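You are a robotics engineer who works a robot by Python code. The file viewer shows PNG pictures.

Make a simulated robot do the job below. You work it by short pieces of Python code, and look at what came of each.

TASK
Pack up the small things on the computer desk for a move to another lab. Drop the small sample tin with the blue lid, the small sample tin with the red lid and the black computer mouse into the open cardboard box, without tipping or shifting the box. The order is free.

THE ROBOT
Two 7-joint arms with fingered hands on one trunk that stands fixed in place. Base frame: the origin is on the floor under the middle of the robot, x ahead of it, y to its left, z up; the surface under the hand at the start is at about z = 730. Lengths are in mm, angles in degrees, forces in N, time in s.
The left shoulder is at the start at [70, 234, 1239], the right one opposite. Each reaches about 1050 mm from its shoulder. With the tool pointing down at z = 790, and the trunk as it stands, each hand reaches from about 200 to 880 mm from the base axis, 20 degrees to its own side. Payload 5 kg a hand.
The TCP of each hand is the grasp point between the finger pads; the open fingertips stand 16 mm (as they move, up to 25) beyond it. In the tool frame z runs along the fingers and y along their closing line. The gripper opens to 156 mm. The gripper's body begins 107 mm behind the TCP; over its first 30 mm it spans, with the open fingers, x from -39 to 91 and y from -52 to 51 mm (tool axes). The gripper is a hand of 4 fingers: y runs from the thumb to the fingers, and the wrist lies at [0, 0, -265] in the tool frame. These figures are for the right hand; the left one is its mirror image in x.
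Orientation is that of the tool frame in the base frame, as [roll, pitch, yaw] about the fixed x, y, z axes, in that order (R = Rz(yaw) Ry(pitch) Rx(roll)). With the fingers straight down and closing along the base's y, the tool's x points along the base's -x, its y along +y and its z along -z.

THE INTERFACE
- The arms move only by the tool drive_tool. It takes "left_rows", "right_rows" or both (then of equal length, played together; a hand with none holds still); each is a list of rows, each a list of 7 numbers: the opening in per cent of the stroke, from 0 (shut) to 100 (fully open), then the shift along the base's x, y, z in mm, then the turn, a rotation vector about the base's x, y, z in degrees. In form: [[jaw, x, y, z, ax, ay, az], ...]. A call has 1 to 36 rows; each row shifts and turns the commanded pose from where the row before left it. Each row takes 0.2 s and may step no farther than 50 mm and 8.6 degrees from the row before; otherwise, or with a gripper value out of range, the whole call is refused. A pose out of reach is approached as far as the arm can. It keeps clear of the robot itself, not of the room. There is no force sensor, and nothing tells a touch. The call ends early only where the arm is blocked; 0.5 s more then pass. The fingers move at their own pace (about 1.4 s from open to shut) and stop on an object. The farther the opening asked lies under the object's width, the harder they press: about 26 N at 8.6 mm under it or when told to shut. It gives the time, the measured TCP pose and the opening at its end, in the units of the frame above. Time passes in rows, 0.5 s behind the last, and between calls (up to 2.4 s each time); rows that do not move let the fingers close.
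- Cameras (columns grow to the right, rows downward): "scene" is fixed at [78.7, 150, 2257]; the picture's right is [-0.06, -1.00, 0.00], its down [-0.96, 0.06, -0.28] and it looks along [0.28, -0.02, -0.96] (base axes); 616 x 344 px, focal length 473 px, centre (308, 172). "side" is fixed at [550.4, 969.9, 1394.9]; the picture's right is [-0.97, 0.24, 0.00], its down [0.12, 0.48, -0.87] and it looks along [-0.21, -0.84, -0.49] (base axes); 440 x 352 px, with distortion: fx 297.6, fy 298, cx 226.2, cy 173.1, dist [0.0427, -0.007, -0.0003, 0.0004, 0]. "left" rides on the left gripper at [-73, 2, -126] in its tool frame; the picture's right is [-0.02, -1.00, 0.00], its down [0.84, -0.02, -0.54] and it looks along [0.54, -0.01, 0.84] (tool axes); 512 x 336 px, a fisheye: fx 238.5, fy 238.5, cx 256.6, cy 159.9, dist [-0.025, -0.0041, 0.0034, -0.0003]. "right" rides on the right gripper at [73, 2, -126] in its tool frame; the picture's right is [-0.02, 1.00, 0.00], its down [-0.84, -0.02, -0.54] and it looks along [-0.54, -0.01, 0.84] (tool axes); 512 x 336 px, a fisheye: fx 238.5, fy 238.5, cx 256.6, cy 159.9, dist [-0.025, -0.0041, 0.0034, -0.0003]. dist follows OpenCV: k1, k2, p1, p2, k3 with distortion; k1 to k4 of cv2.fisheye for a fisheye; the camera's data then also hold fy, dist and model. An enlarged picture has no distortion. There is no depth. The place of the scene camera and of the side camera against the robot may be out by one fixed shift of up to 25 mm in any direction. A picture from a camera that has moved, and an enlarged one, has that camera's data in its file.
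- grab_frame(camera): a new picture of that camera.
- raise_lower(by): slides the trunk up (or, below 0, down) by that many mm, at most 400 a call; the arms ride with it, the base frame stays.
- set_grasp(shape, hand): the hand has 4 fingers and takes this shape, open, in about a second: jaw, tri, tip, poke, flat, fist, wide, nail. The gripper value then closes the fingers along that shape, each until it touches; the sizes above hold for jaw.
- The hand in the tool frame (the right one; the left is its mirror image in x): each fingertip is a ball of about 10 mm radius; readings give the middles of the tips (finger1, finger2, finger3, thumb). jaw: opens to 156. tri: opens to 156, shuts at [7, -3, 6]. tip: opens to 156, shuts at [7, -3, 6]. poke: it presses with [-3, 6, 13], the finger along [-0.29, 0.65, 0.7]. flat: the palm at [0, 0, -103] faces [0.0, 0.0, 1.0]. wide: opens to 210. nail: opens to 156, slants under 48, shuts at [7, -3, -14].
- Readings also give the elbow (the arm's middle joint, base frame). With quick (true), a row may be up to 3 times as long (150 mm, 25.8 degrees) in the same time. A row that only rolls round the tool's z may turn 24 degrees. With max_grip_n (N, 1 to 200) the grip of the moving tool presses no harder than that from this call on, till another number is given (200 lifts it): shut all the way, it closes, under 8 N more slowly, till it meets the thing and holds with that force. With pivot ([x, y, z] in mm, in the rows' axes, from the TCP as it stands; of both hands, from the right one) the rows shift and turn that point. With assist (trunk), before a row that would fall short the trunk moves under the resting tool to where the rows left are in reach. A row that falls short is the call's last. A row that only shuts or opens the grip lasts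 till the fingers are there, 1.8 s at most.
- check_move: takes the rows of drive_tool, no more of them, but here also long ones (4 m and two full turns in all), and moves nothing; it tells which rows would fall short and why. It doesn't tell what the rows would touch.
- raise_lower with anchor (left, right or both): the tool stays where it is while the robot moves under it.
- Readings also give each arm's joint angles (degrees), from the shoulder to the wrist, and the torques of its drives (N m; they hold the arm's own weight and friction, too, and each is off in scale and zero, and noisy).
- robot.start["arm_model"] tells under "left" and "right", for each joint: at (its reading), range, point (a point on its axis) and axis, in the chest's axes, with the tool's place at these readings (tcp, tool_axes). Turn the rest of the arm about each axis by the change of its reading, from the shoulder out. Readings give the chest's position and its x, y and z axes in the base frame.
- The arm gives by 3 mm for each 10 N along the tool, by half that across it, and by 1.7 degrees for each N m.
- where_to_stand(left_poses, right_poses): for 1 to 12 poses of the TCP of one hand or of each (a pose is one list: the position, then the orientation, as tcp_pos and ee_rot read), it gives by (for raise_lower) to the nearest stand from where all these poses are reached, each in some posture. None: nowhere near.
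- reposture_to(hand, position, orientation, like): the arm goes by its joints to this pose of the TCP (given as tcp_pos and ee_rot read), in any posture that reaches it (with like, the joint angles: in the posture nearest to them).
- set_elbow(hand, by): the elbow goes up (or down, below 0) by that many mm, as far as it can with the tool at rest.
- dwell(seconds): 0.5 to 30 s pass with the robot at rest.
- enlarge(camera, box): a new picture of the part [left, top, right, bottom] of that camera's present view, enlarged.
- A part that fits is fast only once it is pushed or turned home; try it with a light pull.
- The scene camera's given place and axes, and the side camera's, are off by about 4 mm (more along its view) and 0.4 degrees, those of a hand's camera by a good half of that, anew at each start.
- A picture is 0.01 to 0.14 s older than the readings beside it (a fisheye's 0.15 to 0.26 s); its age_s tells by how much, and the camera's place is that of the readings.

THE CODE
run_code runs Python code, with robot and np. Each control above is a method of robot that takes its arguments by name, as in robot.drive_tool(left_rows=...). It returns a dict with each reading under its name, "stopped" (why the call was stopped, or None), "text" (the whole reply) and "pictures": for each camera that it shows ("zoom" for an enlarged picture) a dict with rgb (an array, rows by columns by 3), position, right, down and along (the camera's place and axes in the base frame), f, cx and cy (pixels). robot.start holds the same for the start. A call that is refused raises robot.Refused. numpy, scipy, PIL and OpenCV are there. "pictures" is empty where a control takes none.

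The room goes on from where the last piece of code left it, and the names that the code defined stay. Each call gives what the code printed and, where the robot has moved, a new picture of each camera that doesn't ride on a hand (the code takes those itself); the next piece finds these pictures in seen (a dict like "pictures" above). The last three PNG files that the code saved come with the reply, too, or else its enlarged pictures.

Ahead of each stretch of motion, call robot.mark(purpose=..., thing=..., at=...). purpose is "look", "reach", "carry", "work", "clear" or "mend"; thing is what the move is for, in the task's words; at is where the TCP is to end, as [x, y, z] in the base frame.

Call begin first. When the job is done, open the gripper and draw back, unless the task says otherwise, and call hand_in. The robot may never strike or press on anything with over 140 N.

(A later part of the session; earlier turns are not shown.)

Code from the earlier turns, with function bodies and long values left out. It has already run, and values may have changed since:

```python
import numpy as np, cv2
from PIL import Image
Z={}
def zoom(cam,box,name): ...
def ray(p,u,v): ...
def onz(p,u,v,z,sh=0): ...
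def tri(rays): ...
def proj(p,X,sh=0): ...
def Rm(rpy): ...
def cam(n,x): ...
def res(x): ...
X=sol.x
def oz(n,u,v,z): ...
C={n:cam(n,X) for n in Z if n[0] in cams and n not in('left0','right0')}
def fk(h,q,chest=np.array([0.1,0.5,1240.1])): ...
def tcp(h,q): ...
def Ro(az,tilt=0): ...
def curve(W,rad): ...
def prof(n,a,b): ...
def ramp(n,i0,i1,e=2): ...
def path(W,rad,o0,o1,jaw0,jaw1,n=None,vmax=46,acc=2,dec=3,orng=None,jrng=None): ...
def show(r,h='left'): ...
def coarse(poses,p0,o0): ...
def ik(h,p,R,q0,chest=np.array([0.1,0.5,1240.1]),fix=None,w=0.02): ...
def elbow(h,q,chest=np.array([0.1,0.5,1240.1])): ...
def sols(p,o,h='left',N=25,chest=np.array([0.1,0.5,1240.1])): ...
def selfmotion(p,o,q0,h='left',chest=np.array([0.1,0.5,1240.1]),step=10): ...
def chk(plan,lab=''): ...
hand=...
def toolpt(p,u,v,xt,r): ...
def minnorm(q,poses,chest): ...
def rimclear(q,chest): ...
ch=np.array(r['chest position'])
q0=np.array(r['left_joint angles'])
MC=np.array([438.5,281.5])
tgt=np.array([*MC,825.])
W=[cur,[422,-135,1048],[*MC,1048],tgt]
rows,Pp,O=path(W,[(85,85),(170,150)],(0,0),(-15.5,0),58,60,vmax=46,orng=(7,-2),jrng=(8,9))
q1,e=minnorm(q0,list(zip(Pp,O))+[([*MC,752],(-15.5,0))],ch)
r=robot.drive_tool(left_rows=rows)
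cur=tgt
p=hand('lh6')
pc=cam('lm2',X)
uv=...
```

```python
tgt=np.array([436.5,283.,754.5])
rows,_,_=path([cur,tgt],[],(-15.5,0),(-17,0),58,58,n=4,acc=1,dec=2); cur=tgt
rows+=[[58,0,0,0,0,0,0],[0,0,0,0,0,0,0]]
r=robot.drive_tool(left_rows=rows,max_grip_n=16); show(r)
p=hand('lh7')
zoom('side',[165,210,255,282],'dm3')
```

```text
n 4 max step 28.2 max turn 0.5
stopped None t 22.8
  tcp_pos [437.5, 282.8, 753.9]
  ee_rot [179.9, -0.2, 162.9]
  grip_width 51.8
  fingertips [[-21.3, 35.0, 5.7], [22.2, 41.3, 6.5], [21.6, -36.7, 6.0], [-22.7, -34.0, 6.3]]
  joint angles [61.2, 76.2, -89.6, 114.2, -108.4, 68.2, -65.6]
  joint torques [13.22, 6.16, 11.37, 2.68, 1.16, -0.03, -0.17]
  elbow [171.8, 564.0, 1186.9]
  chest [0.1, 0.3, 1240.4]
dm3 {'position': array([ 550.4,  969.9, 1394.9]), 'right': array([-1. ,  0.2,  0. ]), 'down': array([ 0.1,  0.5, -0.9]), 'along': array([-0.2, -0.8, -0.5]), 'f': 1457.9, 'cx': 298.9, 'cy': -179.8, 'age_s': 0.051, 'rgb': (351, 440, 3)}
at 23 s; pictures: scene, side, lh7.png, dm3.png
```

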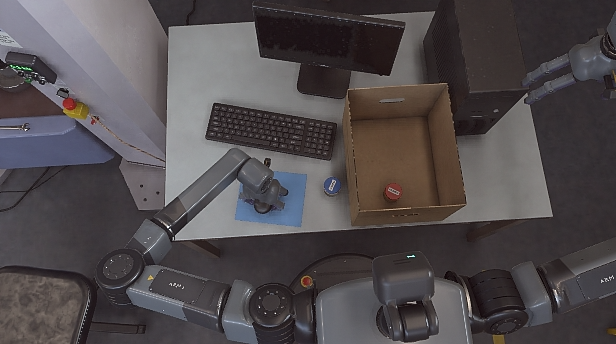

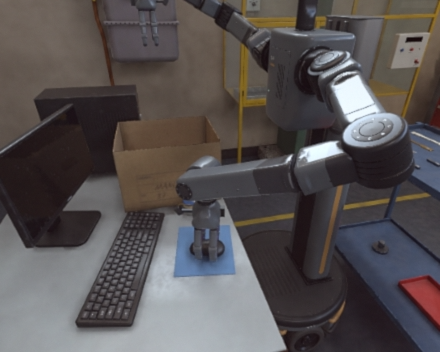

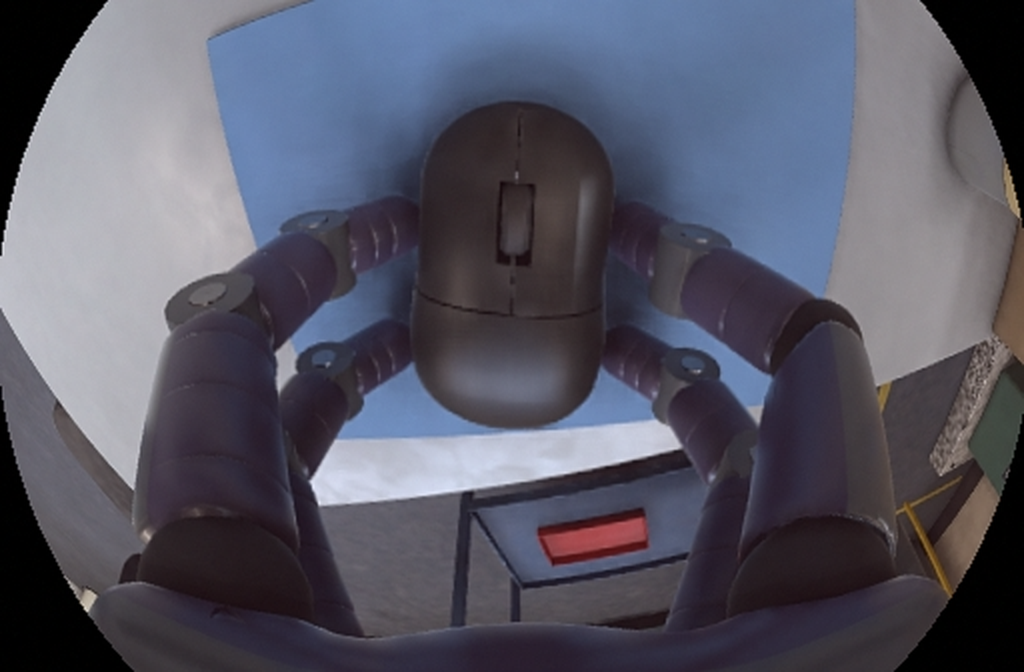

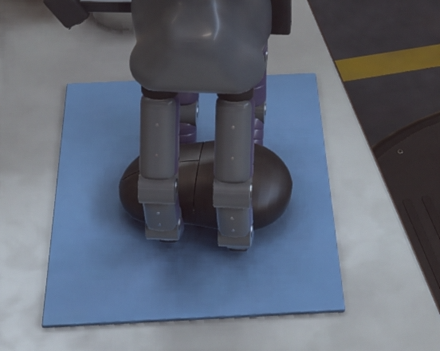

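```python
ch=np.array(r['chest position']); q0=np.array(r['left_joint angles'])
pl=(570,-152)
tgt=np.array([*pl,900.])
W=[cur,[cur[0],cur[1],1052],[*pl,1052],tgt]
rows,Pp,O=path(W,[(200,200),(95,95)],(-17,0),(-17,0),0,0,vmax=44,acc=3)
print(Pp)
q2,e=minnorm(q0,list(zip(Pp,O))+[([*pl,z],(-17,0)) for z in (850,800,756)],ch); print(q2,e,elbow('left',q2,ch),rimclear(q2,ch))
t=robot.check_move(left_rows=rows)['text'];print(t.split('\n')[0])
if t.startswith('every'):
    robot.mark(purpose='carry',thing='black computer mouse',at=[570,-152,756])
    r=robot.drive_tool(left_rows=rows); show(r); cur=tgt
    p=hand('lh8')
    ch=np.array(r['chest position']); q0=np.array(r['left_joint angles'])
    q2,e=minnorm(q0,[([*pl,z],(-17,0)) for z in (870,830,790,756)],ch); print(q2,e,elbow('left',q2,ch),rimclear(q2,ch))
    zoom('side',[95,50,265,200],'d8')
```

```text
n 22 max step 41.8 max turn 0.0
[[ 436.5  283.   754.5]
 [ 436.5  283.   764.9]
 [ 436.5  283.   785.8]
 [ 436.5  283.   817.1]
 [ 436.5  282.9  858.9]
 [ 437.5  279.7  900.5]
 [ 440.3  270.5  941. ]
 [ 445.6  253.2  978.5]
 [ 453.7  227.  1009.8]
 [ 464.   193.4 1032.1]
 [ 475.6  155.6 1045.2]
 [ 487.7  116.1 1051.1]
 [ 500.    76.2 1052. ]
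 [ 512.2   36.3 1052. ]
 [ 524.5   -3.6 1052. ]
 [ 536.7  -43.5 1052. ]
 [ 548.9  -83.4 1050.4]
 [ 560.3 -120.5 1036. ]
 [ 567.7 -144.6 1003.5]
 [ 570.  -151.9  962.6]
 [ 570.  -152.   931.3]
 [ 570.  -152.   910.4]
 [ 570.  -152.   900. ]]
[  70.3    3.8  -92.7   62.5 -105.9   77.6  -46.1] 0.0007495938701675517 [ 401.6  224.4 1120.3] 20.99668653153093
every row is in reach
stopped None t 27.6
  tcp_pos [567.7, -148.3, 899.0]
  ee_rot [179.8, -0.2, 162.9]
  grip_width 52.0
  fingertips [[-21.3, 35.0, 5.7], [22.2, 41.3, 6.5], [21.6, -36.7, 6.0], [-22.1, -32.8, 5.6]]
  joint angles [79.9, 7.4, -87.0, 71.7, -99.9, 88.7, -43.0]
  joint torques [25.78, -1.68, 13.47, 1.55, 1.28, -0.04, -0.16]
  elbow [420.3, 245.1, 1182.9]
  chest [0.2, 0.3, 1240.2]
[  70.4    3.8  -92.9   62.5 -105.7   77.5  -46.1] 0.0005971488047481543 [ 402.   224.5 1120.7] 21.122680597192474
d8 {'position': array([ 550.4,  969.9, 1394.9]), 'right': array([-1. ,  0.2,  0. ]), 'down': array([ 0.1,  0.5, -0.9]), 'along': array([-0.2, -0.8, -0.5]), 'f': 701.7, 'cx': 327.7, 'cy': 287.3, 'age_s': 0.032, 'rgb': (351, 440, 3)}
at 28 s; pictures: scene, side, lh8.png, d8.png
```

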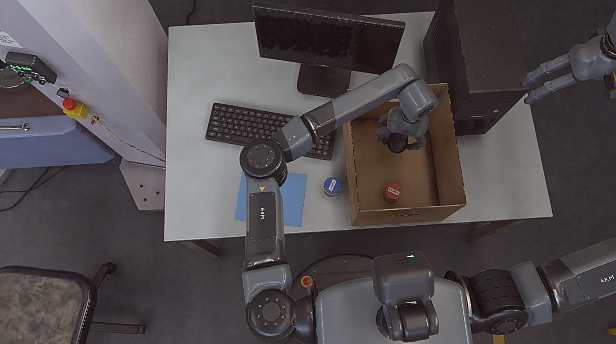

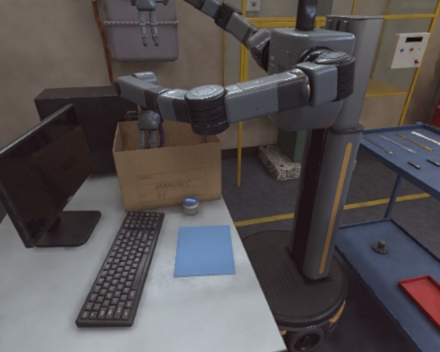

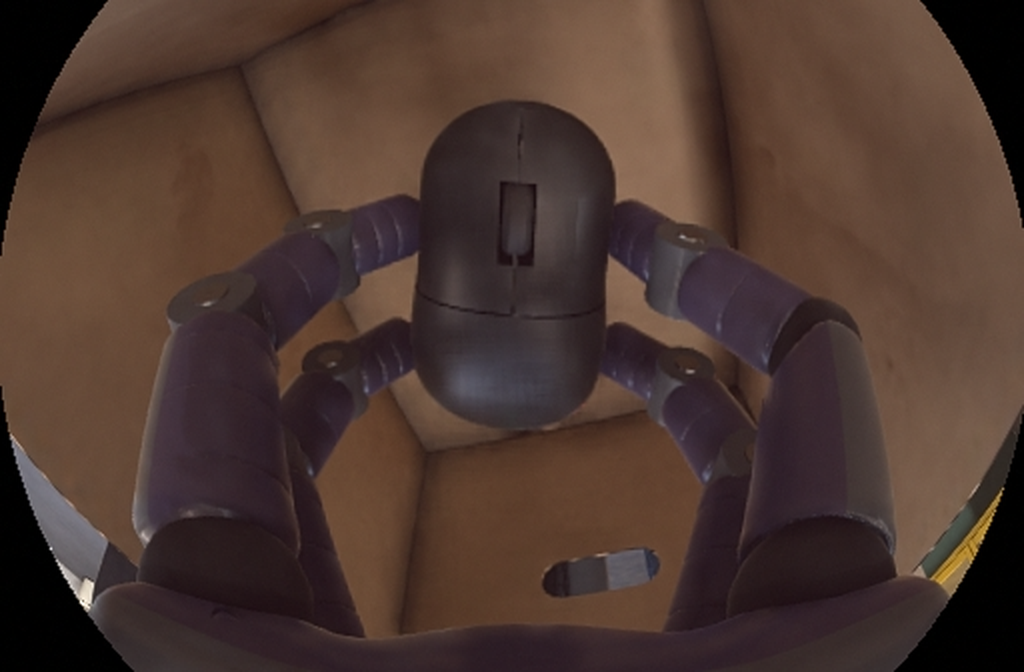

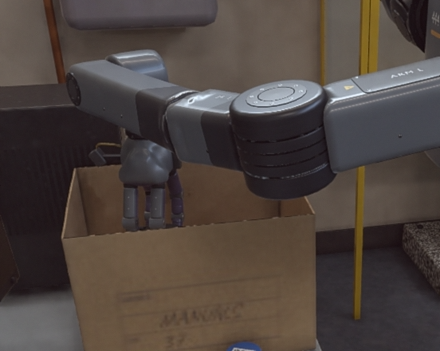

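```python
tgt=np.array([570,-154,756.5])
rows,_,_=path([cur,tgt],[],(-17,0),(-17,0),0,0,n=7,acc=1,dec=4); cur=tgt
r=robot.drive_tool(left_rows=rows); show(r)
if r['stopped'] is None and abs(r['left_tcp_pos'][2]-756)<5:
    robot.mark(purpose='clear',thing='black computer mouse',at=[570,-154,756])
    r=robot.drive_tool(left_rows=[[58,0,0,0,0,0,0]]); show(r)
p=hand('lh9')
zoom('scene',[320,70,500,240],'s4')
zoom('side',[95,80,265,230],'d9')
```

```text
n 7 max step 31.9 max turn 0.0
stopped None t 29.2
  tcp_pos [570.7, -151.6, 756.7]
  ee_rot [179.9, -0.2, 162.9]
  grip_width 52.0
  fingertips [[-21.3, 35.0, 5.7], [22.2, 41.3, 6.5], [21.6, -36.7, 6.0], [-22.1, -32.8, 5.6]]
  joint angles [70.6, 3.6, -93.2, 62.1, -105.2, 77.5, -46.5]
  joint torques [26.37, -3.5, 12.45, 2.81, 1.19, -0.01, -0.14]
  elbow [401.2, 224.5, 1120.1]
  chest [0.2, -0.1, 1240.2]
stopped None t 30.6
  tcp_pos [570.8, -151.9, 756.7]
  ee_rot [179.9, -0.2, 162.9]
  grip_width 90.5
  fingertips [[-21.7, 54.5, 6.4], [21.9, 54.8, 6.0], [21.9, -54.5, 7.1], [-23.0, -55.0, 6.1]]
  joint angles [70.6, 3.6, -93.1, 62.1, -105.3, 77.4, -46.5]
  joint torques [25.38, -3.2, 11.88, 2.13, 1.21, 0.09, -0.17]
  elbow [401.2, 224.5, 1120.1]
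  chest [0.1, -0.0, 1240.2]
s4 {'position': array([  78.7,  150. , 2257. ]), 'right': array([-0.1, -1. ,  0. ]), 'down': array([-1. ,  0.1, -0.3]), 'along': array([ 0.3, -0. , -1. ]), 'f': 956.3, 'cx': 101.6, 'cy': 206.4, 'age_s': 0.038, 'rgb': (344, 616, 3)}
d9 {'position': array([ 550.4,  969.9, 1394.9]), 'right': array([-1. ,  0.2,  0. ]), 'down': array([ 0.1,  0.5, -0.9]), 'along': array([-0.2, -0.8, -0.5]), 'f': 699.8, 'cx': 327.4, 'cy': 217.3, 'age_s': 0.037, 'rgb': (351, 440, 3)}
at 31 s; pictures: scene, side, lh9.png, s4.png, d9.png
```

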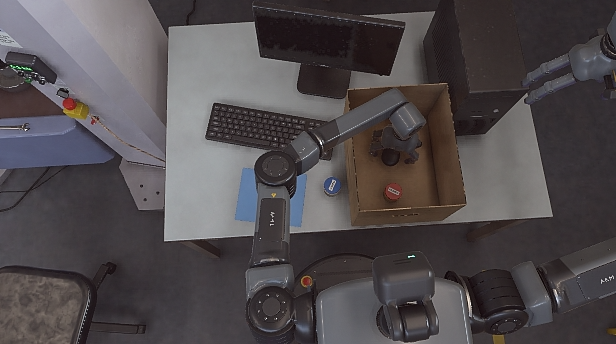

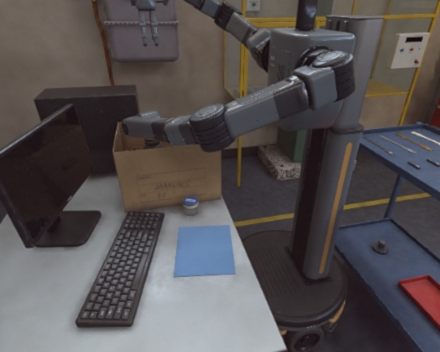

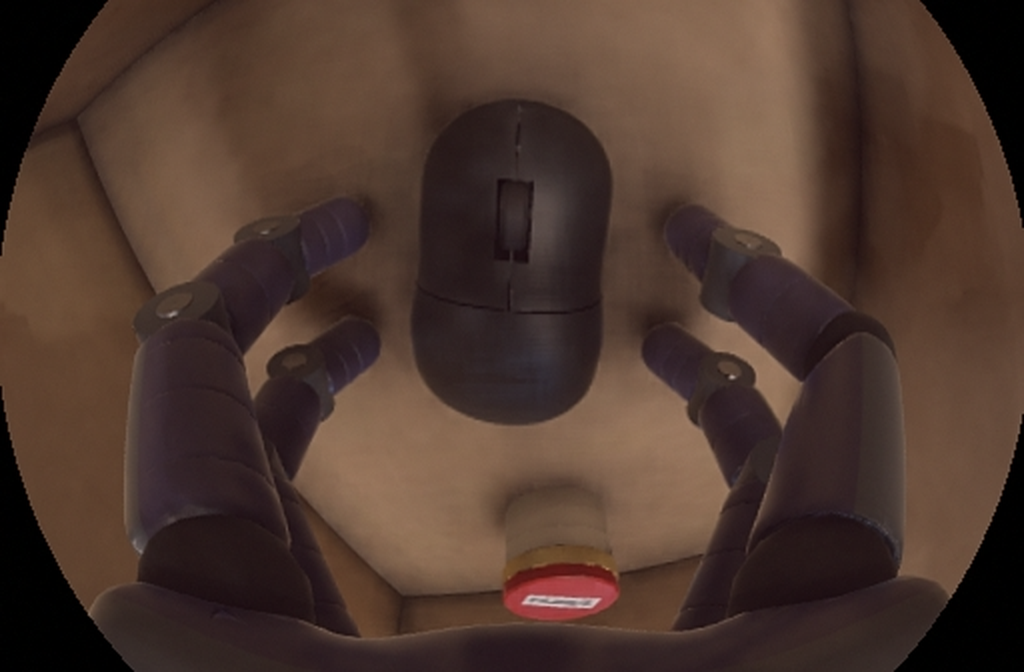

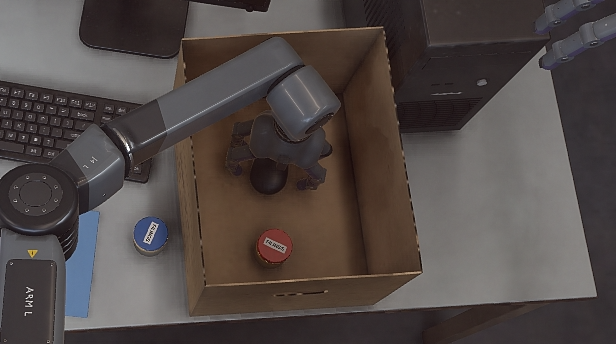

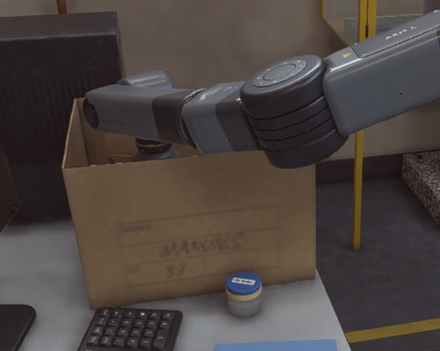

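```python
def handpts(op):
    h=op/2+10; L=[]
    for sx in(-1,1):
        for sy in(-1,1):
            for y,z in((h,6),(h+8,-25),(max(h+12,60),-62),(45,-100)):
                for dx in(-12,12):
                    for dy in(-11,12):
                        L.append([22*sx+dx,sy*(y+dy),z]); 
            L.append([22*sx,sy*h,17])
    for x in(-42,42):
        for y in(-56,56):
            for z in(-100,-165):L.append([x,y,z])
    for y in(-14,14):
        for z in(-107,-150):L.append([-92,y,z])
        for z in(-125,-165):L.append([60,y,z])
    for a in np.linspace(0,6.28,12):
        for z in(-180,-215):L.append([45*np.cos(a),45*np.sin(a),z])
    return np.array(L,float)
def walldist(Q):
    d=[]
    for lo,hi in(((328,0,730),(698,5,984)),((328,-294,730),(698,-289,984)),((328,-294,730),(333,5,984)),((693,-294,730),(698,5,984))):
        d.append(np.linalg.norm(np.maximum(np.maximum(np.array(lo)-Q,Q-np.array(hi)),0),axis=1).min())
    return min(d)
def clear(Pp,O,op,extra=None):
    H=handpts(op); H=H if extra is None else np.vstack([H,extra]); out=[]
    for i in range(len(Pp)-1):
        out.append(min(walldist(H@Ro(*(O[i]*(1-t)+O[i+1]*t)).T+Pp[i]*(1-t)+Pp[i+1]*t) for t in(.25,.5,.75,1)))
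    return np.array(out).round()
ch=np.array(r['chest position']); q0=np.array(r['left_joint angles'])
BL=np.array([457.3,60.])
tgt=np.array([457.3,77,845.])
W=[cur,[566,-150,1052],[457.3,121,1052],tgt]
rows,Pp,O=path(W,[(100,100),(90,110)],(-17,0),(90,12),58,58,vmax=42,orng=(3,-2))
print(np.c_[Pp,O]); print(clear(Pp,O,90))
q2,e=minnorm(q0,list(zip(Pp,O))+[([*BL,765],(90,12))],ch); print(q2,e,elbow('left',q2,ch),rimclear(q2,ch))
print(clear(np.array([tgt,[*BL,765]]),np.array([[90,12],[90,12]]),90))
print(robot.check_move(left_rows=rows)['text'].split('\n')[0])
```

```text
n 20 max step 40.9 max turn 8.28
[[ 570.  -154.   756.5  -17.     0. ]
 [ 569.8 -153.8  770.1  -17.     0. ]
 [ 569.4 -153.4  797.4  -17.     0. ]
 [ 568.9 -152.9  838.3  -17.     0. ]
 [ 568.3 -152.3  879.3  -14.3    0.3]
 [ 567.8 -151.8  920.2   -8.8    0.9]
 [ 567.1 -151.   961.1   -0.5    1.8]
 [ 563.7 -143.1 1000.9    7.7    2.8]
 [ 554.3 -120.5 1033.1   15.9    3.7]
 [ 540.3  -86.  1049.1   24.2    4.6]
 [ 525.2  -48.2 1052.    32.4    5.5]
 [ 509.9  -10.2 1052.    40.6    6.5]
 [ 494.7   27.8 1052.    48.8    7.4]
 [ 479.3   65.3 1048.1   57.1    8.3]
 [ 465.5   94.6 1024.6   65.3    9.2]
 [ 458.9  103.   985.6   73.5   10.2]
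 [ 457.3   98.3  945.1   81.8   11.1]
 [ 457.3   89.8  905.    87.3   11.7]
 [ 457.3   83.4  875.    90.    12. ]
 [ 457.3   79.1  855.    90.    12. ]
 [ 457.3   77.   845.    90.    12. ]]
[31. 31. 32. 32. 33. 55. 65. 62. 54. 48. 51. 48. 49. 47. 43. 47. 47. 44.
 40. 37.]
[  59.1   51.7  -85.3  109.3 -108.2   67.7   57.5] 0.001080457406954271 [ 280.3  489.  1117.7] 52.54127680614074
[20.]
every row is in reach
at 31 s; pictures: scene, side
```

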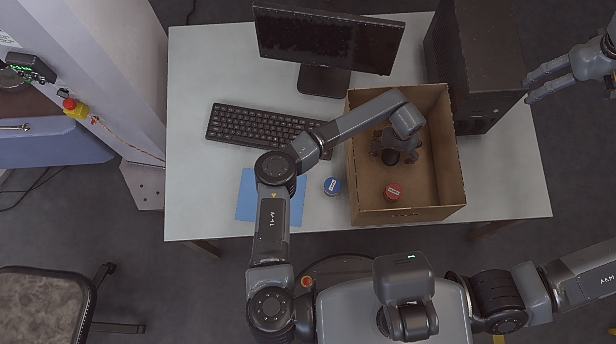

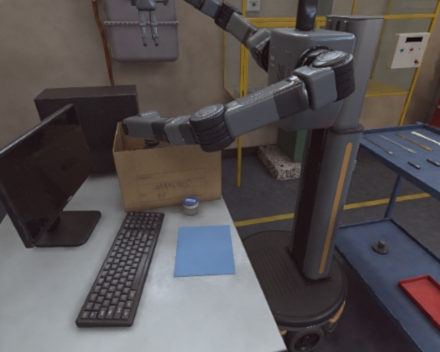

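```python
print('kbd near edge',[onz(C['s1'],*uv,738) for uv in((522,63),(480,58),(440,51))])
for a in rows[5:]: a[0]=48.
robot.mark(purpose='reach',thing='small sample tin with the blue lid',at=[457,60,765])
r=robot.drive_tool(left_rows=rows); show(r); cur=tgt
p=hand('lh10'); uv=proj(p,[*BL,785]); print(uv)
zoom('left',[int(uv[0]-85),max(0,int(uv[1]-80)),int(uv[0]+85),int(uv[1]+90)],'lb2')
print(proj(cam('lb2',X),[*BL,785]))
zoom('scene',[280,70,480,240],'s5')
```

```text
kbd near edge [array([556.2,  59.4, 738. ]), array([565. , 105.4, 738. ]), array([576. , 149.2, 738. ])]
stopped None t 35.0
  tcp_pos [457.0, 77.9, 844.9]
  ee_rot [-179.7, -11.9, -90.2]
  grip_width 74.5
  fingertips [[-22.3, 47.2, 5.6], [20.9, 47.1, 6.0], [22.3, -46.8, 5.8], [-21.8, -46.4, 6.4]]
  joint angles [62.2, 56.7, -79.4, 115.7, -102.8, 74.8, 57.1]
  joint torques [16.87, 3.82, 12.27, 3.65, 1.38, -0.26, -0.2]
  elbow [265.7, 512.3, 1143.6]
  chest [0.1, 0.2, 1240.9]
[256.1 116. ]
lb2 {'position': array([455.8, 175.5, 954.3]), 'right': array([ 1.,  0., -0.]), 'down': array([ 0. , -0.7,  0.7]), 'along': array([ 0. , -0.7, -0.7]), 'f': 610.6, 'cx': 257.9, 'cy': 382.6, 'age_s': 0.23, 'rgb': (512, 512, 3)}
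[256.1 272.9]
s5 {'position': array([  78.7,  150. , 2257. ]), 'right': array([-0.1, -1. ,  0. ]), 'down': array([-1. ,  0.1, -0.3]), 'along': array([ 0.3, -0. , -1. ]), 'f': 956.3, 'cx': 162.3, 'cy': 206.4, 'age_s': 0.053, 'rgb': (344, 616, 3)}
at 35 s; pictures: scene, side, lh10.png, lb2.png, s5.png
```

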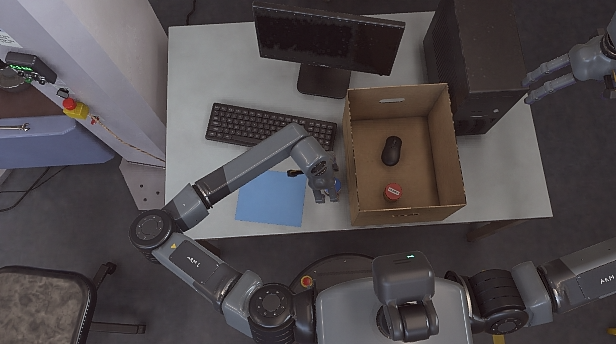

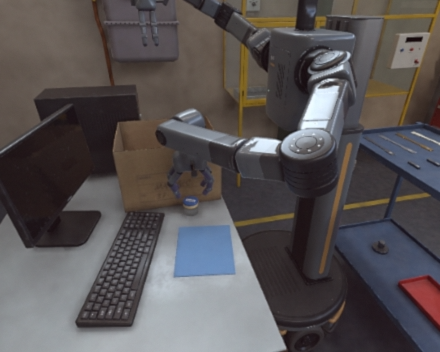

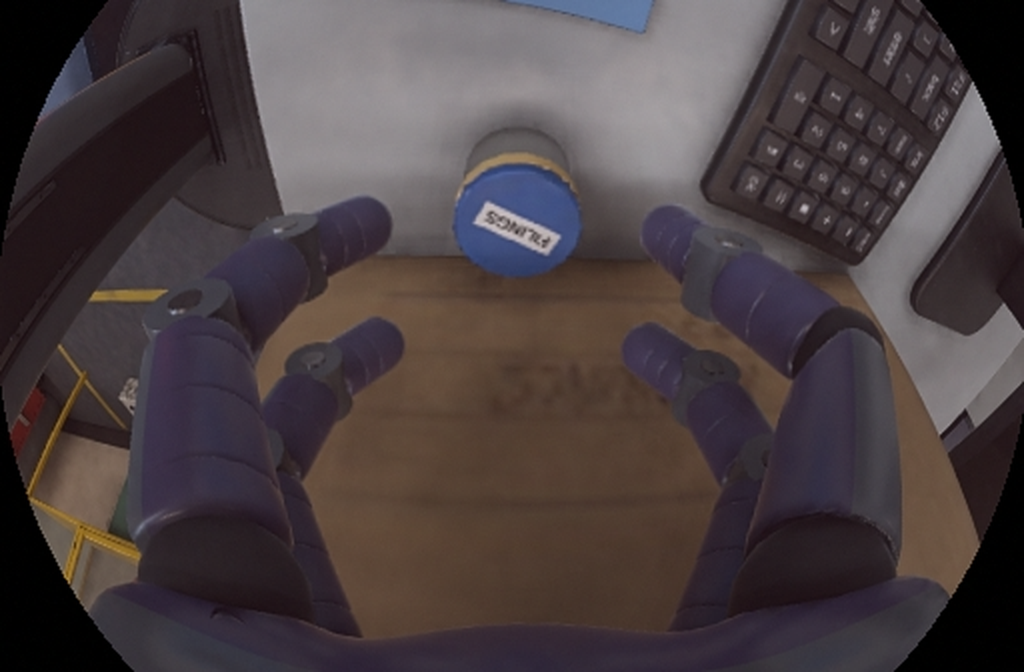

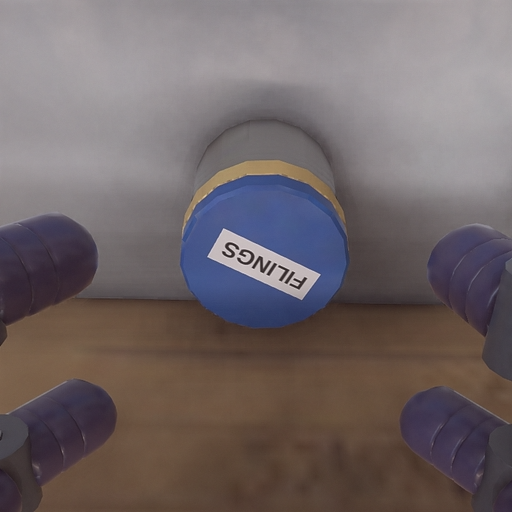

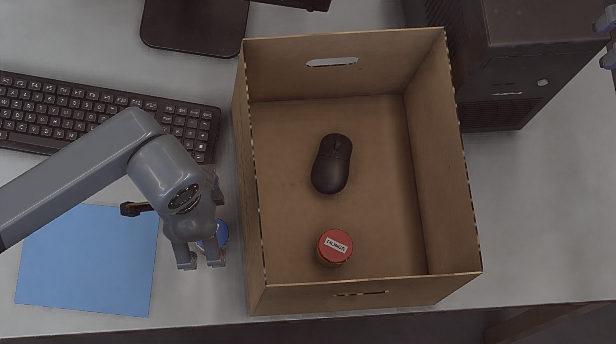

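```python
for pc in (cam('lb2',X),Z['lb2']):
    print(onz(pc,264.5,263.5,785),onz(pc,264.5,263.5,783),onz(pc,264.5,263.5,787),'wall',onz(pc,120,300,730),onz(pc,400,305,730))
print(tri([ray(cam('lb2',X),264.5,263.5),ray(C['sblue'],286,174),ray(C['dblue'],208,119),ray(cam('lh6',X),475,68)]))
s5=cam('s5',X)
print('red in box',onz(s5,336,245,789),'mouse',onz(s5,329,172,752),onz(s5,336,148,752))
```

```text
[460.   63.7 785. ] [460.   62.4 783. ] [459.9  65.  787. ] wall [396.4   6.  730. ] [523.9   6.  730. ]
[459.8  62.1 785. ] [459.9  60.8 783. ] [459.8  63.5 787. ] wall [395.7   4.1 730. ] [524.1   4.2 730. ]
(array([458.1,  60.8, 784.2]), [np.float64(2.7137784921457224), np.float64(1.2258433743537547), np.float64(1.9997318773719412), np.float64(0.5319007607338351)])
red in box [ 424.2 -135.9  789. ] mouse [ 558.2 -145.7  752. ] [ 599.6 -162.1  752. ]
at 35 s; pictures: none, as the robot has not moved
```

```python
tgt=np.array([459.6,62.,765.])
rows,_,_=path([cur,tgt],[],(90,12),(90,12),48,48,n=4,acc=1,dec=2); cur=tgt
rows+=[[48,0,0,0,0,0,0],[0,0,0,0,0,0,0]]
r=robot.drive_tool(left_rows=rows,max_grip_n=20); show(r)
p=hand('lh11')
zoom('side',[150,160,240,232],'db3')
```

```text
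n 4 max step 32.6 max turn 0.0
stopped None t 38.4
  tcp_pos [459.7, 62.5, 766.6]
  ee_rot [-179.6, -11.9, -90.2]
  grip_width 34.0
  fingertips [[-22.2, 27.2, 5.9], [22.4, 27.2, 5.8], [22.1, -23.5, 5.0], [-22.5, -24.7, 5.4]]
  joint angles [58.4, 51.9, -84.1, 109.2, -108.4, 68.4, 56.8]
  joint torques [17.99, 2.51, 12.21, 4.86, 1.48, -0.26, -0.18]
  elbow [278.3, 490.9, 1117.0]
  chest [1.0, -0.9, 1239.9]
db3 {'position': array([ 550.4,  969.9, 1394.9]), 'right': array([-1. ,  0.2,  0. ]), 'down': array([ 0.1,  0.5, -0.9]), 'along': array([-0.2, -0.8, -0.5]), 'f': 1454.6, 'cx': 372.0, 'cy': 63.7, 'age_s': 0.039, 'rgb': (351, 440, 3)}
at 38 s; pictures: scene, side, lh11.png, db3.png
```

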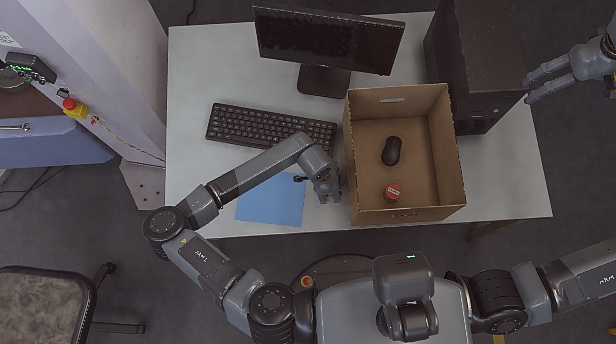

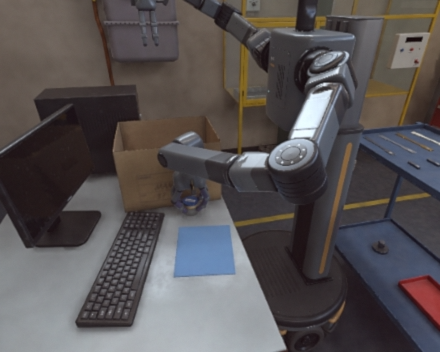

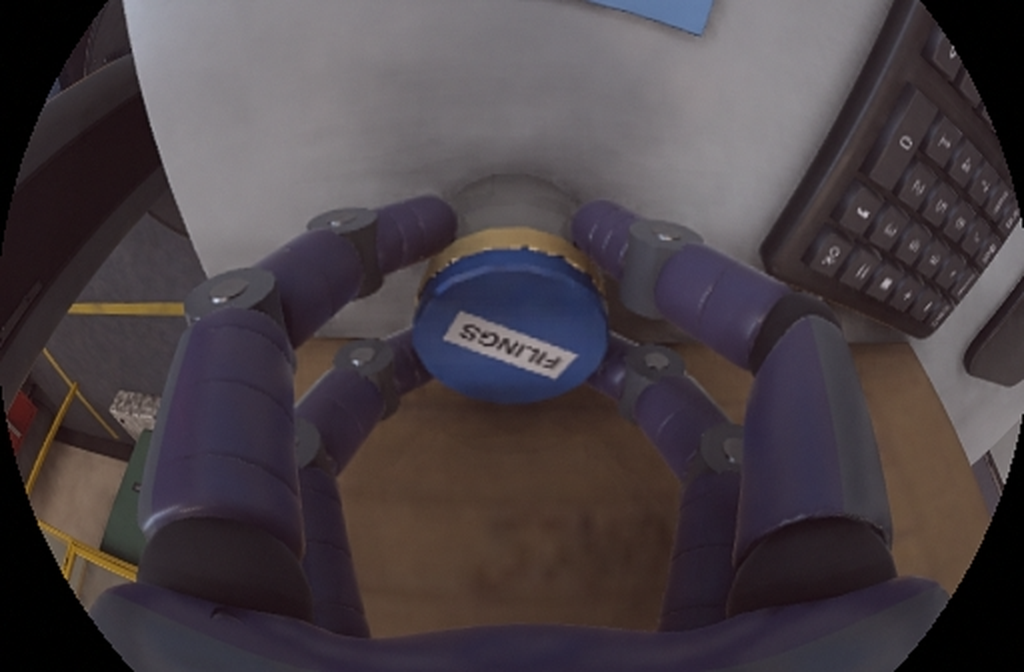

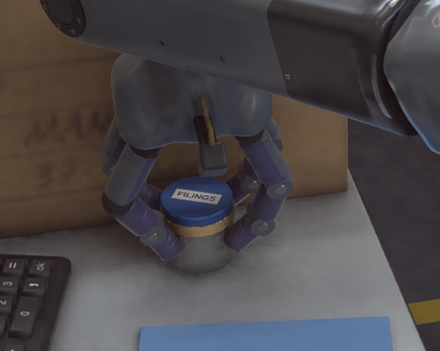

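```python
ch=np.array(r['chest position']); q0=np.array(r['left_joint angles'])
pl=(470,-224)
tgt=np.array([470,-214,880.])
W=[cur,[459.6,63,800],[460,112,1068],[470,-196,1068],tgt]
rows,Pp,O=path(W,[(20,40),(100,100),(95,95)],(90,12),(90,12),0,0,vmax=44,acc=3)
tin=np.array([[28*np.cos(a),28*np.sin(a),z] for a in np.linspace(0,6.28,12) for z in(-37,20)])@Ro(90,12)
print(Pp); print(clear(Pp,O,36,tin)); print(clear(np.array([tgt,[*pl,771]]),np.array([[90,12],[90,12]]),80,tin))
q2,e=minnorm(q0,list(zip(Pp,O))+[([*pl,z],(90,12)) for z in (840,800,771)],ch); print(q2,e,elbow('left',q2,ch),rimclear(q2,ch))
t=robot.check_move(left_rows=rows+[[0,0,-10,-109,0,0,0]])['text'];print(t.split('\n')[0])
```

```text
n 20 max step 42.7 max turn 0.0
[[ 459.6   62.   765. ]
 [ 459.6   62.3  775.7]
 [ 459.6   63.7  797. ]
 [ 459.6   68.3  828.7]
 [ 459.7   75.9  870.8]
 [ 459.8   83.6  912.8]
 [ 459.8   91.3  954.9]
 [ 460.    96.7  997.2]
 [ 460.6   86.4 1038.1]
 [ 461.9   52.5 1062.6]
 [ 463.3   10.3 1068. ]
 [ 464.7  -32.4 1068. ]
 [ 466.1  -75.1 1068. ]
 [ 467.5 -117.8 1067.2]
 [ 468.7 -158.6 1055.5]
 [ 469.6 -189.2 1026.4]
 [ 470.  -203.3  986.3]
 [ 470.  -207.9  943.8]
 [ 470.  -210.9  911.9]
 [ 470.  -213.   890.6]
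 [ 470.  -214.   880. ]]
[ 23.  23.  25.  31.  38.  46.  53.  56.  45.  44.  47.  49.  75. 108.
  72.  51.  47.  44.  42.  40.]
[30.]
[  67.5    6.9  -92.6   79.4 -107.8   69.4   73.9] 0.00037067540182280636 [ 396.3  242.2 1103.8] 22.525738404931094
every row is in reach
at 38 s; pictures: scene, side
```

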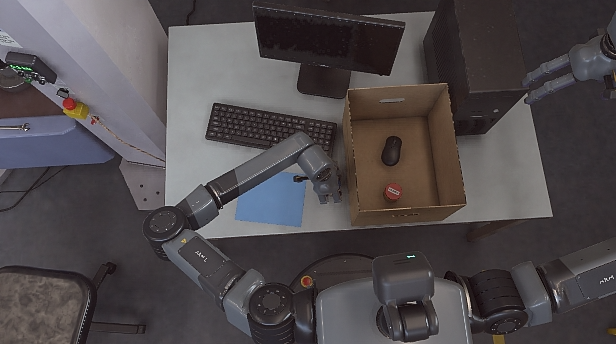

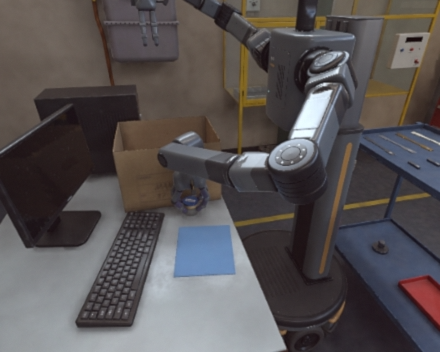

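```python
robot.mark(purpose='carry',thing='small sample tin with the blue lid',at=[470,-224,771])
r=robot.drive_tool(left_rows=rows); show(r); cur=tgt
p=hand('lh12')
ch=np.array(r['chest position']); q0=np.array(r['left_joint angles'])
q2,e=minnorm(q0,[([*pl,z],(90,12)) for z in (840,800,771)],ch); print(q2,e,elbow('left',q2,ch),rimclear(q2,ch))
zoom('scene',[320,70,500,240],'s6')
```

```text
stopped None t 42.9
  tcp_pos [470.3, -211.9, 878.7]
  ee_rot [179.9, -12.0, -90.2]
  grip_width 33.5
  fingertips [[-22.1, 26.4, 5.6], [22.0, 25.9, 4.5], [22.1, -22.4, 4.3], [-22.8, -24.2, 5.0]]
  joint angles [74.1, 10.0, -86.9, 87.1, -102.7, 77.9, 76.2]
  joint torques [23.12, -2.5, 14.59, 2.86, 1.36, -0.3, -0.12]
  elbow [409.3, 262.5, 1144.5]
  chest [0.7, -0.8, 1242.0]
[  67.1    6.8  -92.4   79.2 -108.2   69.5   73.7] 0.00037494732035525614 [ 395.1  242.  1103.8] 22.353059642667503
s6 {'position': array([  78.7,  150. , 2257. ]), 'right': array([-0.1, -1. ,  0. ]), 'down': array([-1. ,  0.1, -0.3]), 'along': array([ 0.3, -0. , -1. ]), 'f': 956.3, 'cx': 101.6, 'cy': 206.4, 'age_s': 0.039, 'rgb': (344, 616, 3)}
at 43 s; pictures: scene, side, lh12.png, s6.png
```

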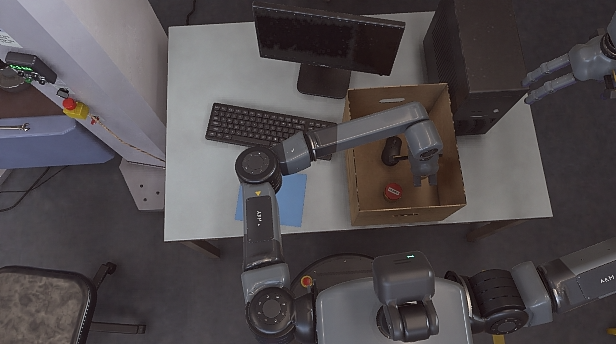

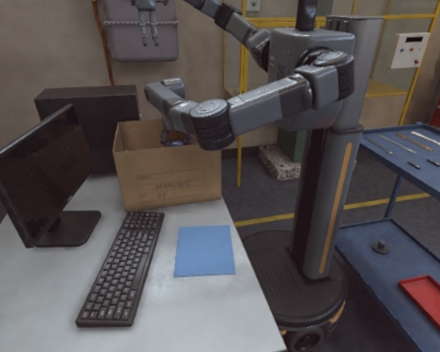

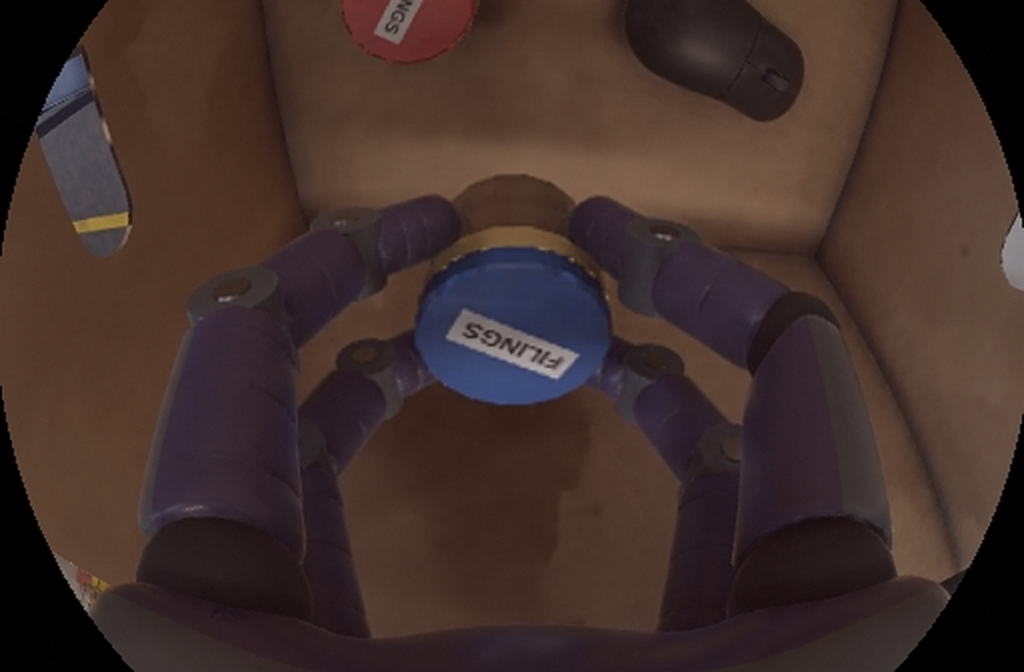

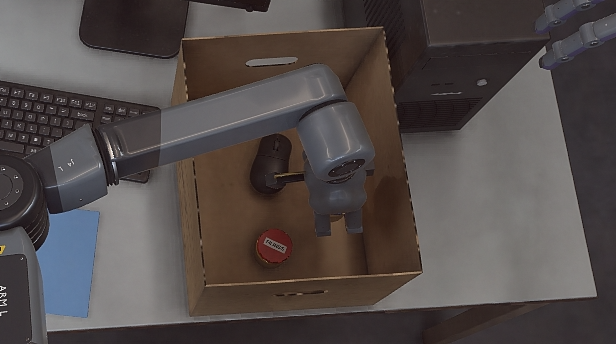

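```python
tgt=np.array([470,-225,772.5])
rows,_,_=path([cur,tgt],[],(90,12),(90,12),0,0,n=6,acc=1,dec=4); cur=tgt
r=robot.drive_tool(left_rows=rows); show(r)
if r['stopped'] is None and abs(r['left_tcp_pos'][2]-772)<5:
    robot.mark(purpose='clear',thing='small sample tin with the blue lid',at=[470,-225,772])
    r=robot.drive_tool(left_rows=[[48,0,0,0,0,0,0]]); show(r)
p=hand('lh13')
tgt=np.array([450,230,1100.])
W=[cur,[470,-190,1075],tgt]
rows,Pp,O=path(W,[(110,150)],(90,12),(90,12),48,48,vmax=45)
for i,a in enumerate(rows):
    if Pp[i][2]>1030: a[0]=100.
print(Pp); print(clear(Pp,O,76)); print(clear(Pp,O,156))
print(robot.check_move(left_rows=rows)['text'].split('\n')[0])
```

```text
n 6 max step 30.9 max turn 0.0
stopped None t 44.6
  tcp_pos [470.6, -223.9, 772.6]
  ee_rot [180.0, -12.0, -90.2]
  grip_width 33.4
  fingertips [[-22.1, 26.4, 5.6], [22.0, 25.9, 4.5], [22.1, -22.4, 4.3], [-22.8, -24.2, 5.0]]
  joint angles [67.3, 6.8, -92.2, 79.2, -108.0, 69.8, 73.4]
  joint torques [21.83, -5.14, 13.32, 3.99, 1.27, -0.34, -0.21]
  elbow [396.0, 244.6, 1103.3]
  chest [0.7, -0.7, 1242.0]
stopped None t 45.9
  tcp_pos [470.7, -224.2, 772.3]
  ee_rot [180.0, -12.0, -90.2]
  grip_width 74.8
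  fingertips [[-22.1, 47.2, 6.3], [21.9, 46.7, 5.8], [22.0, -47.4, 5.9], [-22.7, -46.7, 5.1]]
  joint angles [67.2, 6.7, -92.2, 79.1, -108.0, 69.7, 73.4]
  joint torques [21.7, -4.27, 13.08, 3.87, 1.29, -0.2, -0.18]
  elbow [394.1, 242.4, 1104.1]
  chest [0.6, -0.8, 1242.0]
n 18 max step 44.3 max turn 0.0
[[ 470.  -225.   772.5]
 [ 470.  -223.3  787.2]
 [ 470.  -219.9  816.5]
 [ 470.  -214.8  860.6]
 [ 470.  -209.7  904.6]
 [ 470.  -204.6  948.6]
 [ 469.9 -197.1  992.2]
 [ 469.1 -176.1 1030.9]
 [ 467.6 -141.9 1058.7]
 [ 465.7 -100.8 1074.8]
 [ 463.7  -57.2 1082.5]
 [ 461.6  -13.1 1085.5]
 [ 459.5   31.1 1088.2]
 [ 457.4   75.3 1090.8]
 [ 455.3  119.5 1093.4]
 [ 453.2  163.7 1096.1]
 [ 451.6  196.9 1098. ]
 [ 450.5  219.  1099.3]
 [ 450.   230.  1100. ]]
[ 30.  32.  36.  41.  46.  52.  66.  86.  99.  87.  80.  82.  94. 111.
 140. 174. 200. 216.]
[ 25.  25.  25.  25.  25.  29.  37.  54.  74.  84.  80.  82.  94. 111.
 140. 174. 200. 216.]
every row is in reach
at 46 s; pictures: scene, side, lh13.png
```

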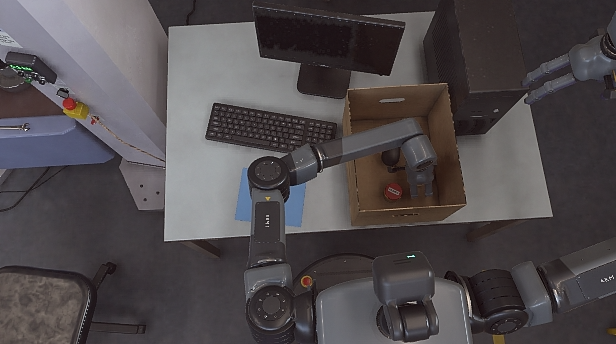

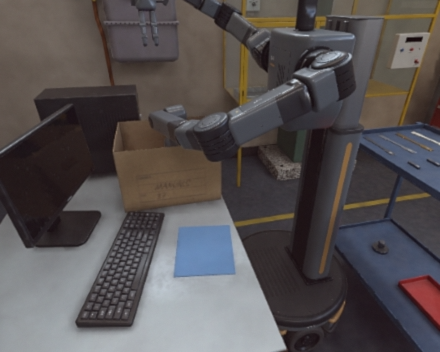

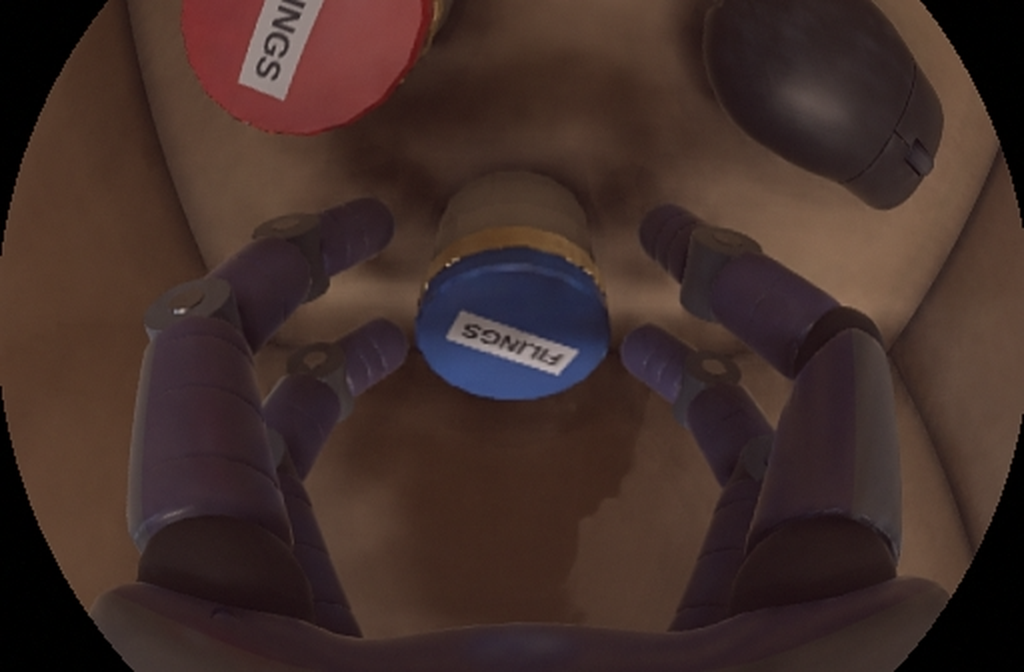

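```python
robot.mark(purpose='clear',thing='open cardboard box',at=[450,230,1100])
r=robot.drive_tool(left_rows=rows); show(r); cur=tgt
zoom('scene',[320,70,500,240],'s7')
zoom('side',[95,105,245,225],'d7')
a=Z['s2']['rgb'];b=Z['s7']['rgb']
Image.fromarray(np.vstack([a,b])).save('cmp.png')
for nm,(u,v) in dict(FL=(183,40),FR=(383,28),NL=(205,286),NR=(421,272),NLb=(190,314)).items():
    g=lambda im:cv2.cvtColor(im,cv2.COLOR_RGB2GRAY).astype(np.float32)
    m=cv2.matchTemplate(g(b)[v-20:v+21,u-20:u+21],g(a)[v-12:v+13,u-12:u+13],cv2.TM_CCOEFF_NORMED)
    print(nm,np.array(cv2.minMaxLoc(m)[3])-8,round(m.max(),2))
```

```text
stopped None t 49.9
  tcp_pos [448.8, 230.6, 1102.7]
  ee_rot [-180.0, -12.2, -90.2]
  grip_width 155.8
  fingertips [[-21.9, 88.8, 5.6], [21.9, 87.6, 5.9], [22.2, -87.3, 6.7], [-23.2, -88.1, 6.0]]
  joint angles [75.4, 79.2, -59.1, 119.6, -74.7, 97.7, 42.3]
  joint torques [13.81, 3.29, 11.88, -2.53, 1.35, -0.06, -0.11]
  elbow [163.5, 572.7, 1235.3]
  chest [0.4, -0.3, 1242.0]
s7 {'position': array([  78.7,  150. , 2257. ]), 'right': array([-0.1, -1. ,  0. ]), 'down': array([-1. ,  0.1, -0.3]), 'along': array([ 0.3, -0. , -1. ]), 'f': 956.3, 'cx': 101.6, 'cy': 206.4, 'age_s': 0.044, 'rgb': (344, 616, 3)}
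d7 {'position': array([ 550.4,  969.9, 1394.9]), 'right': array([-1. ,  0.2,  0. ]), 'down': array([ 0.1,  0.5, -0.9]), 'along': array([-0.2, -0.8, -0.5]), 'f': 872.9, 'cx': 383.3, 'cy': 198.8, 'age_s': 0.043, 'rgb': (351, 440, 3)}
FL [0 0] 0.99
FR [0 0] 0.99
NL [0 0] 0.96
NR [0 0] 0.97
NLb [0 0] 0.99
at 50 s; pictures: scene, side, s7.png, d7.png, cmp.png
```

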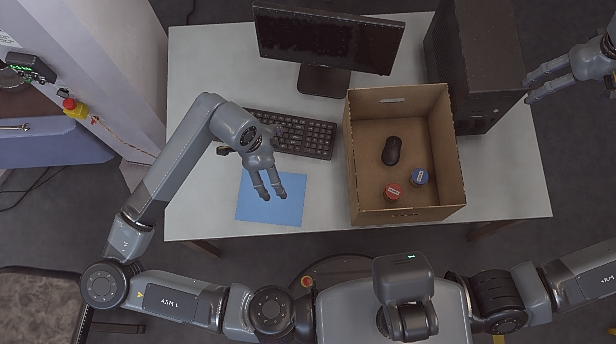

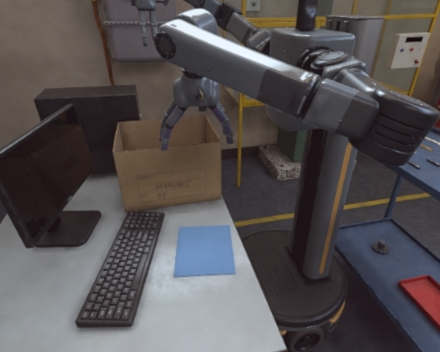

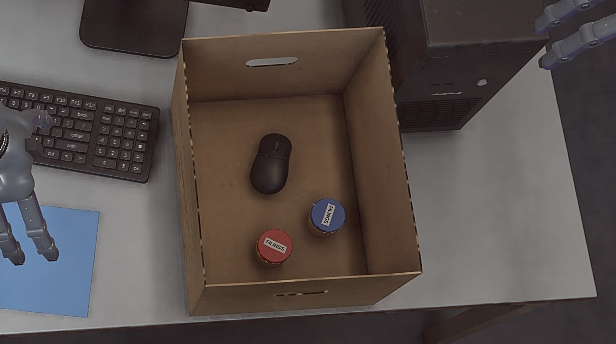

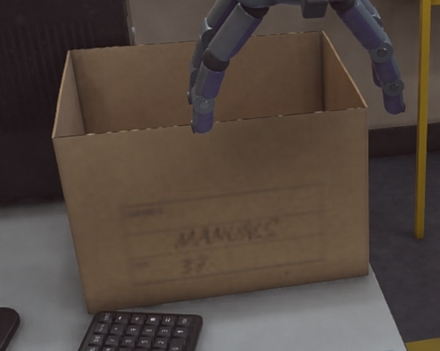

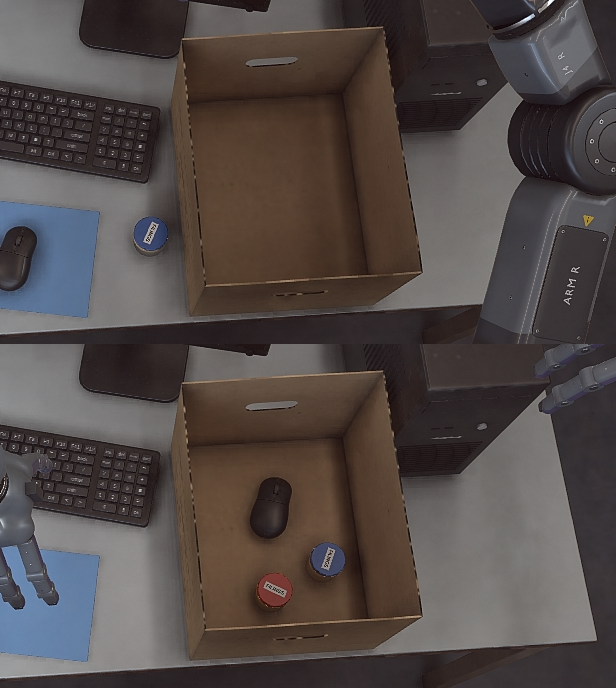

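Request:
hand_in()

```text
Handed in.
```

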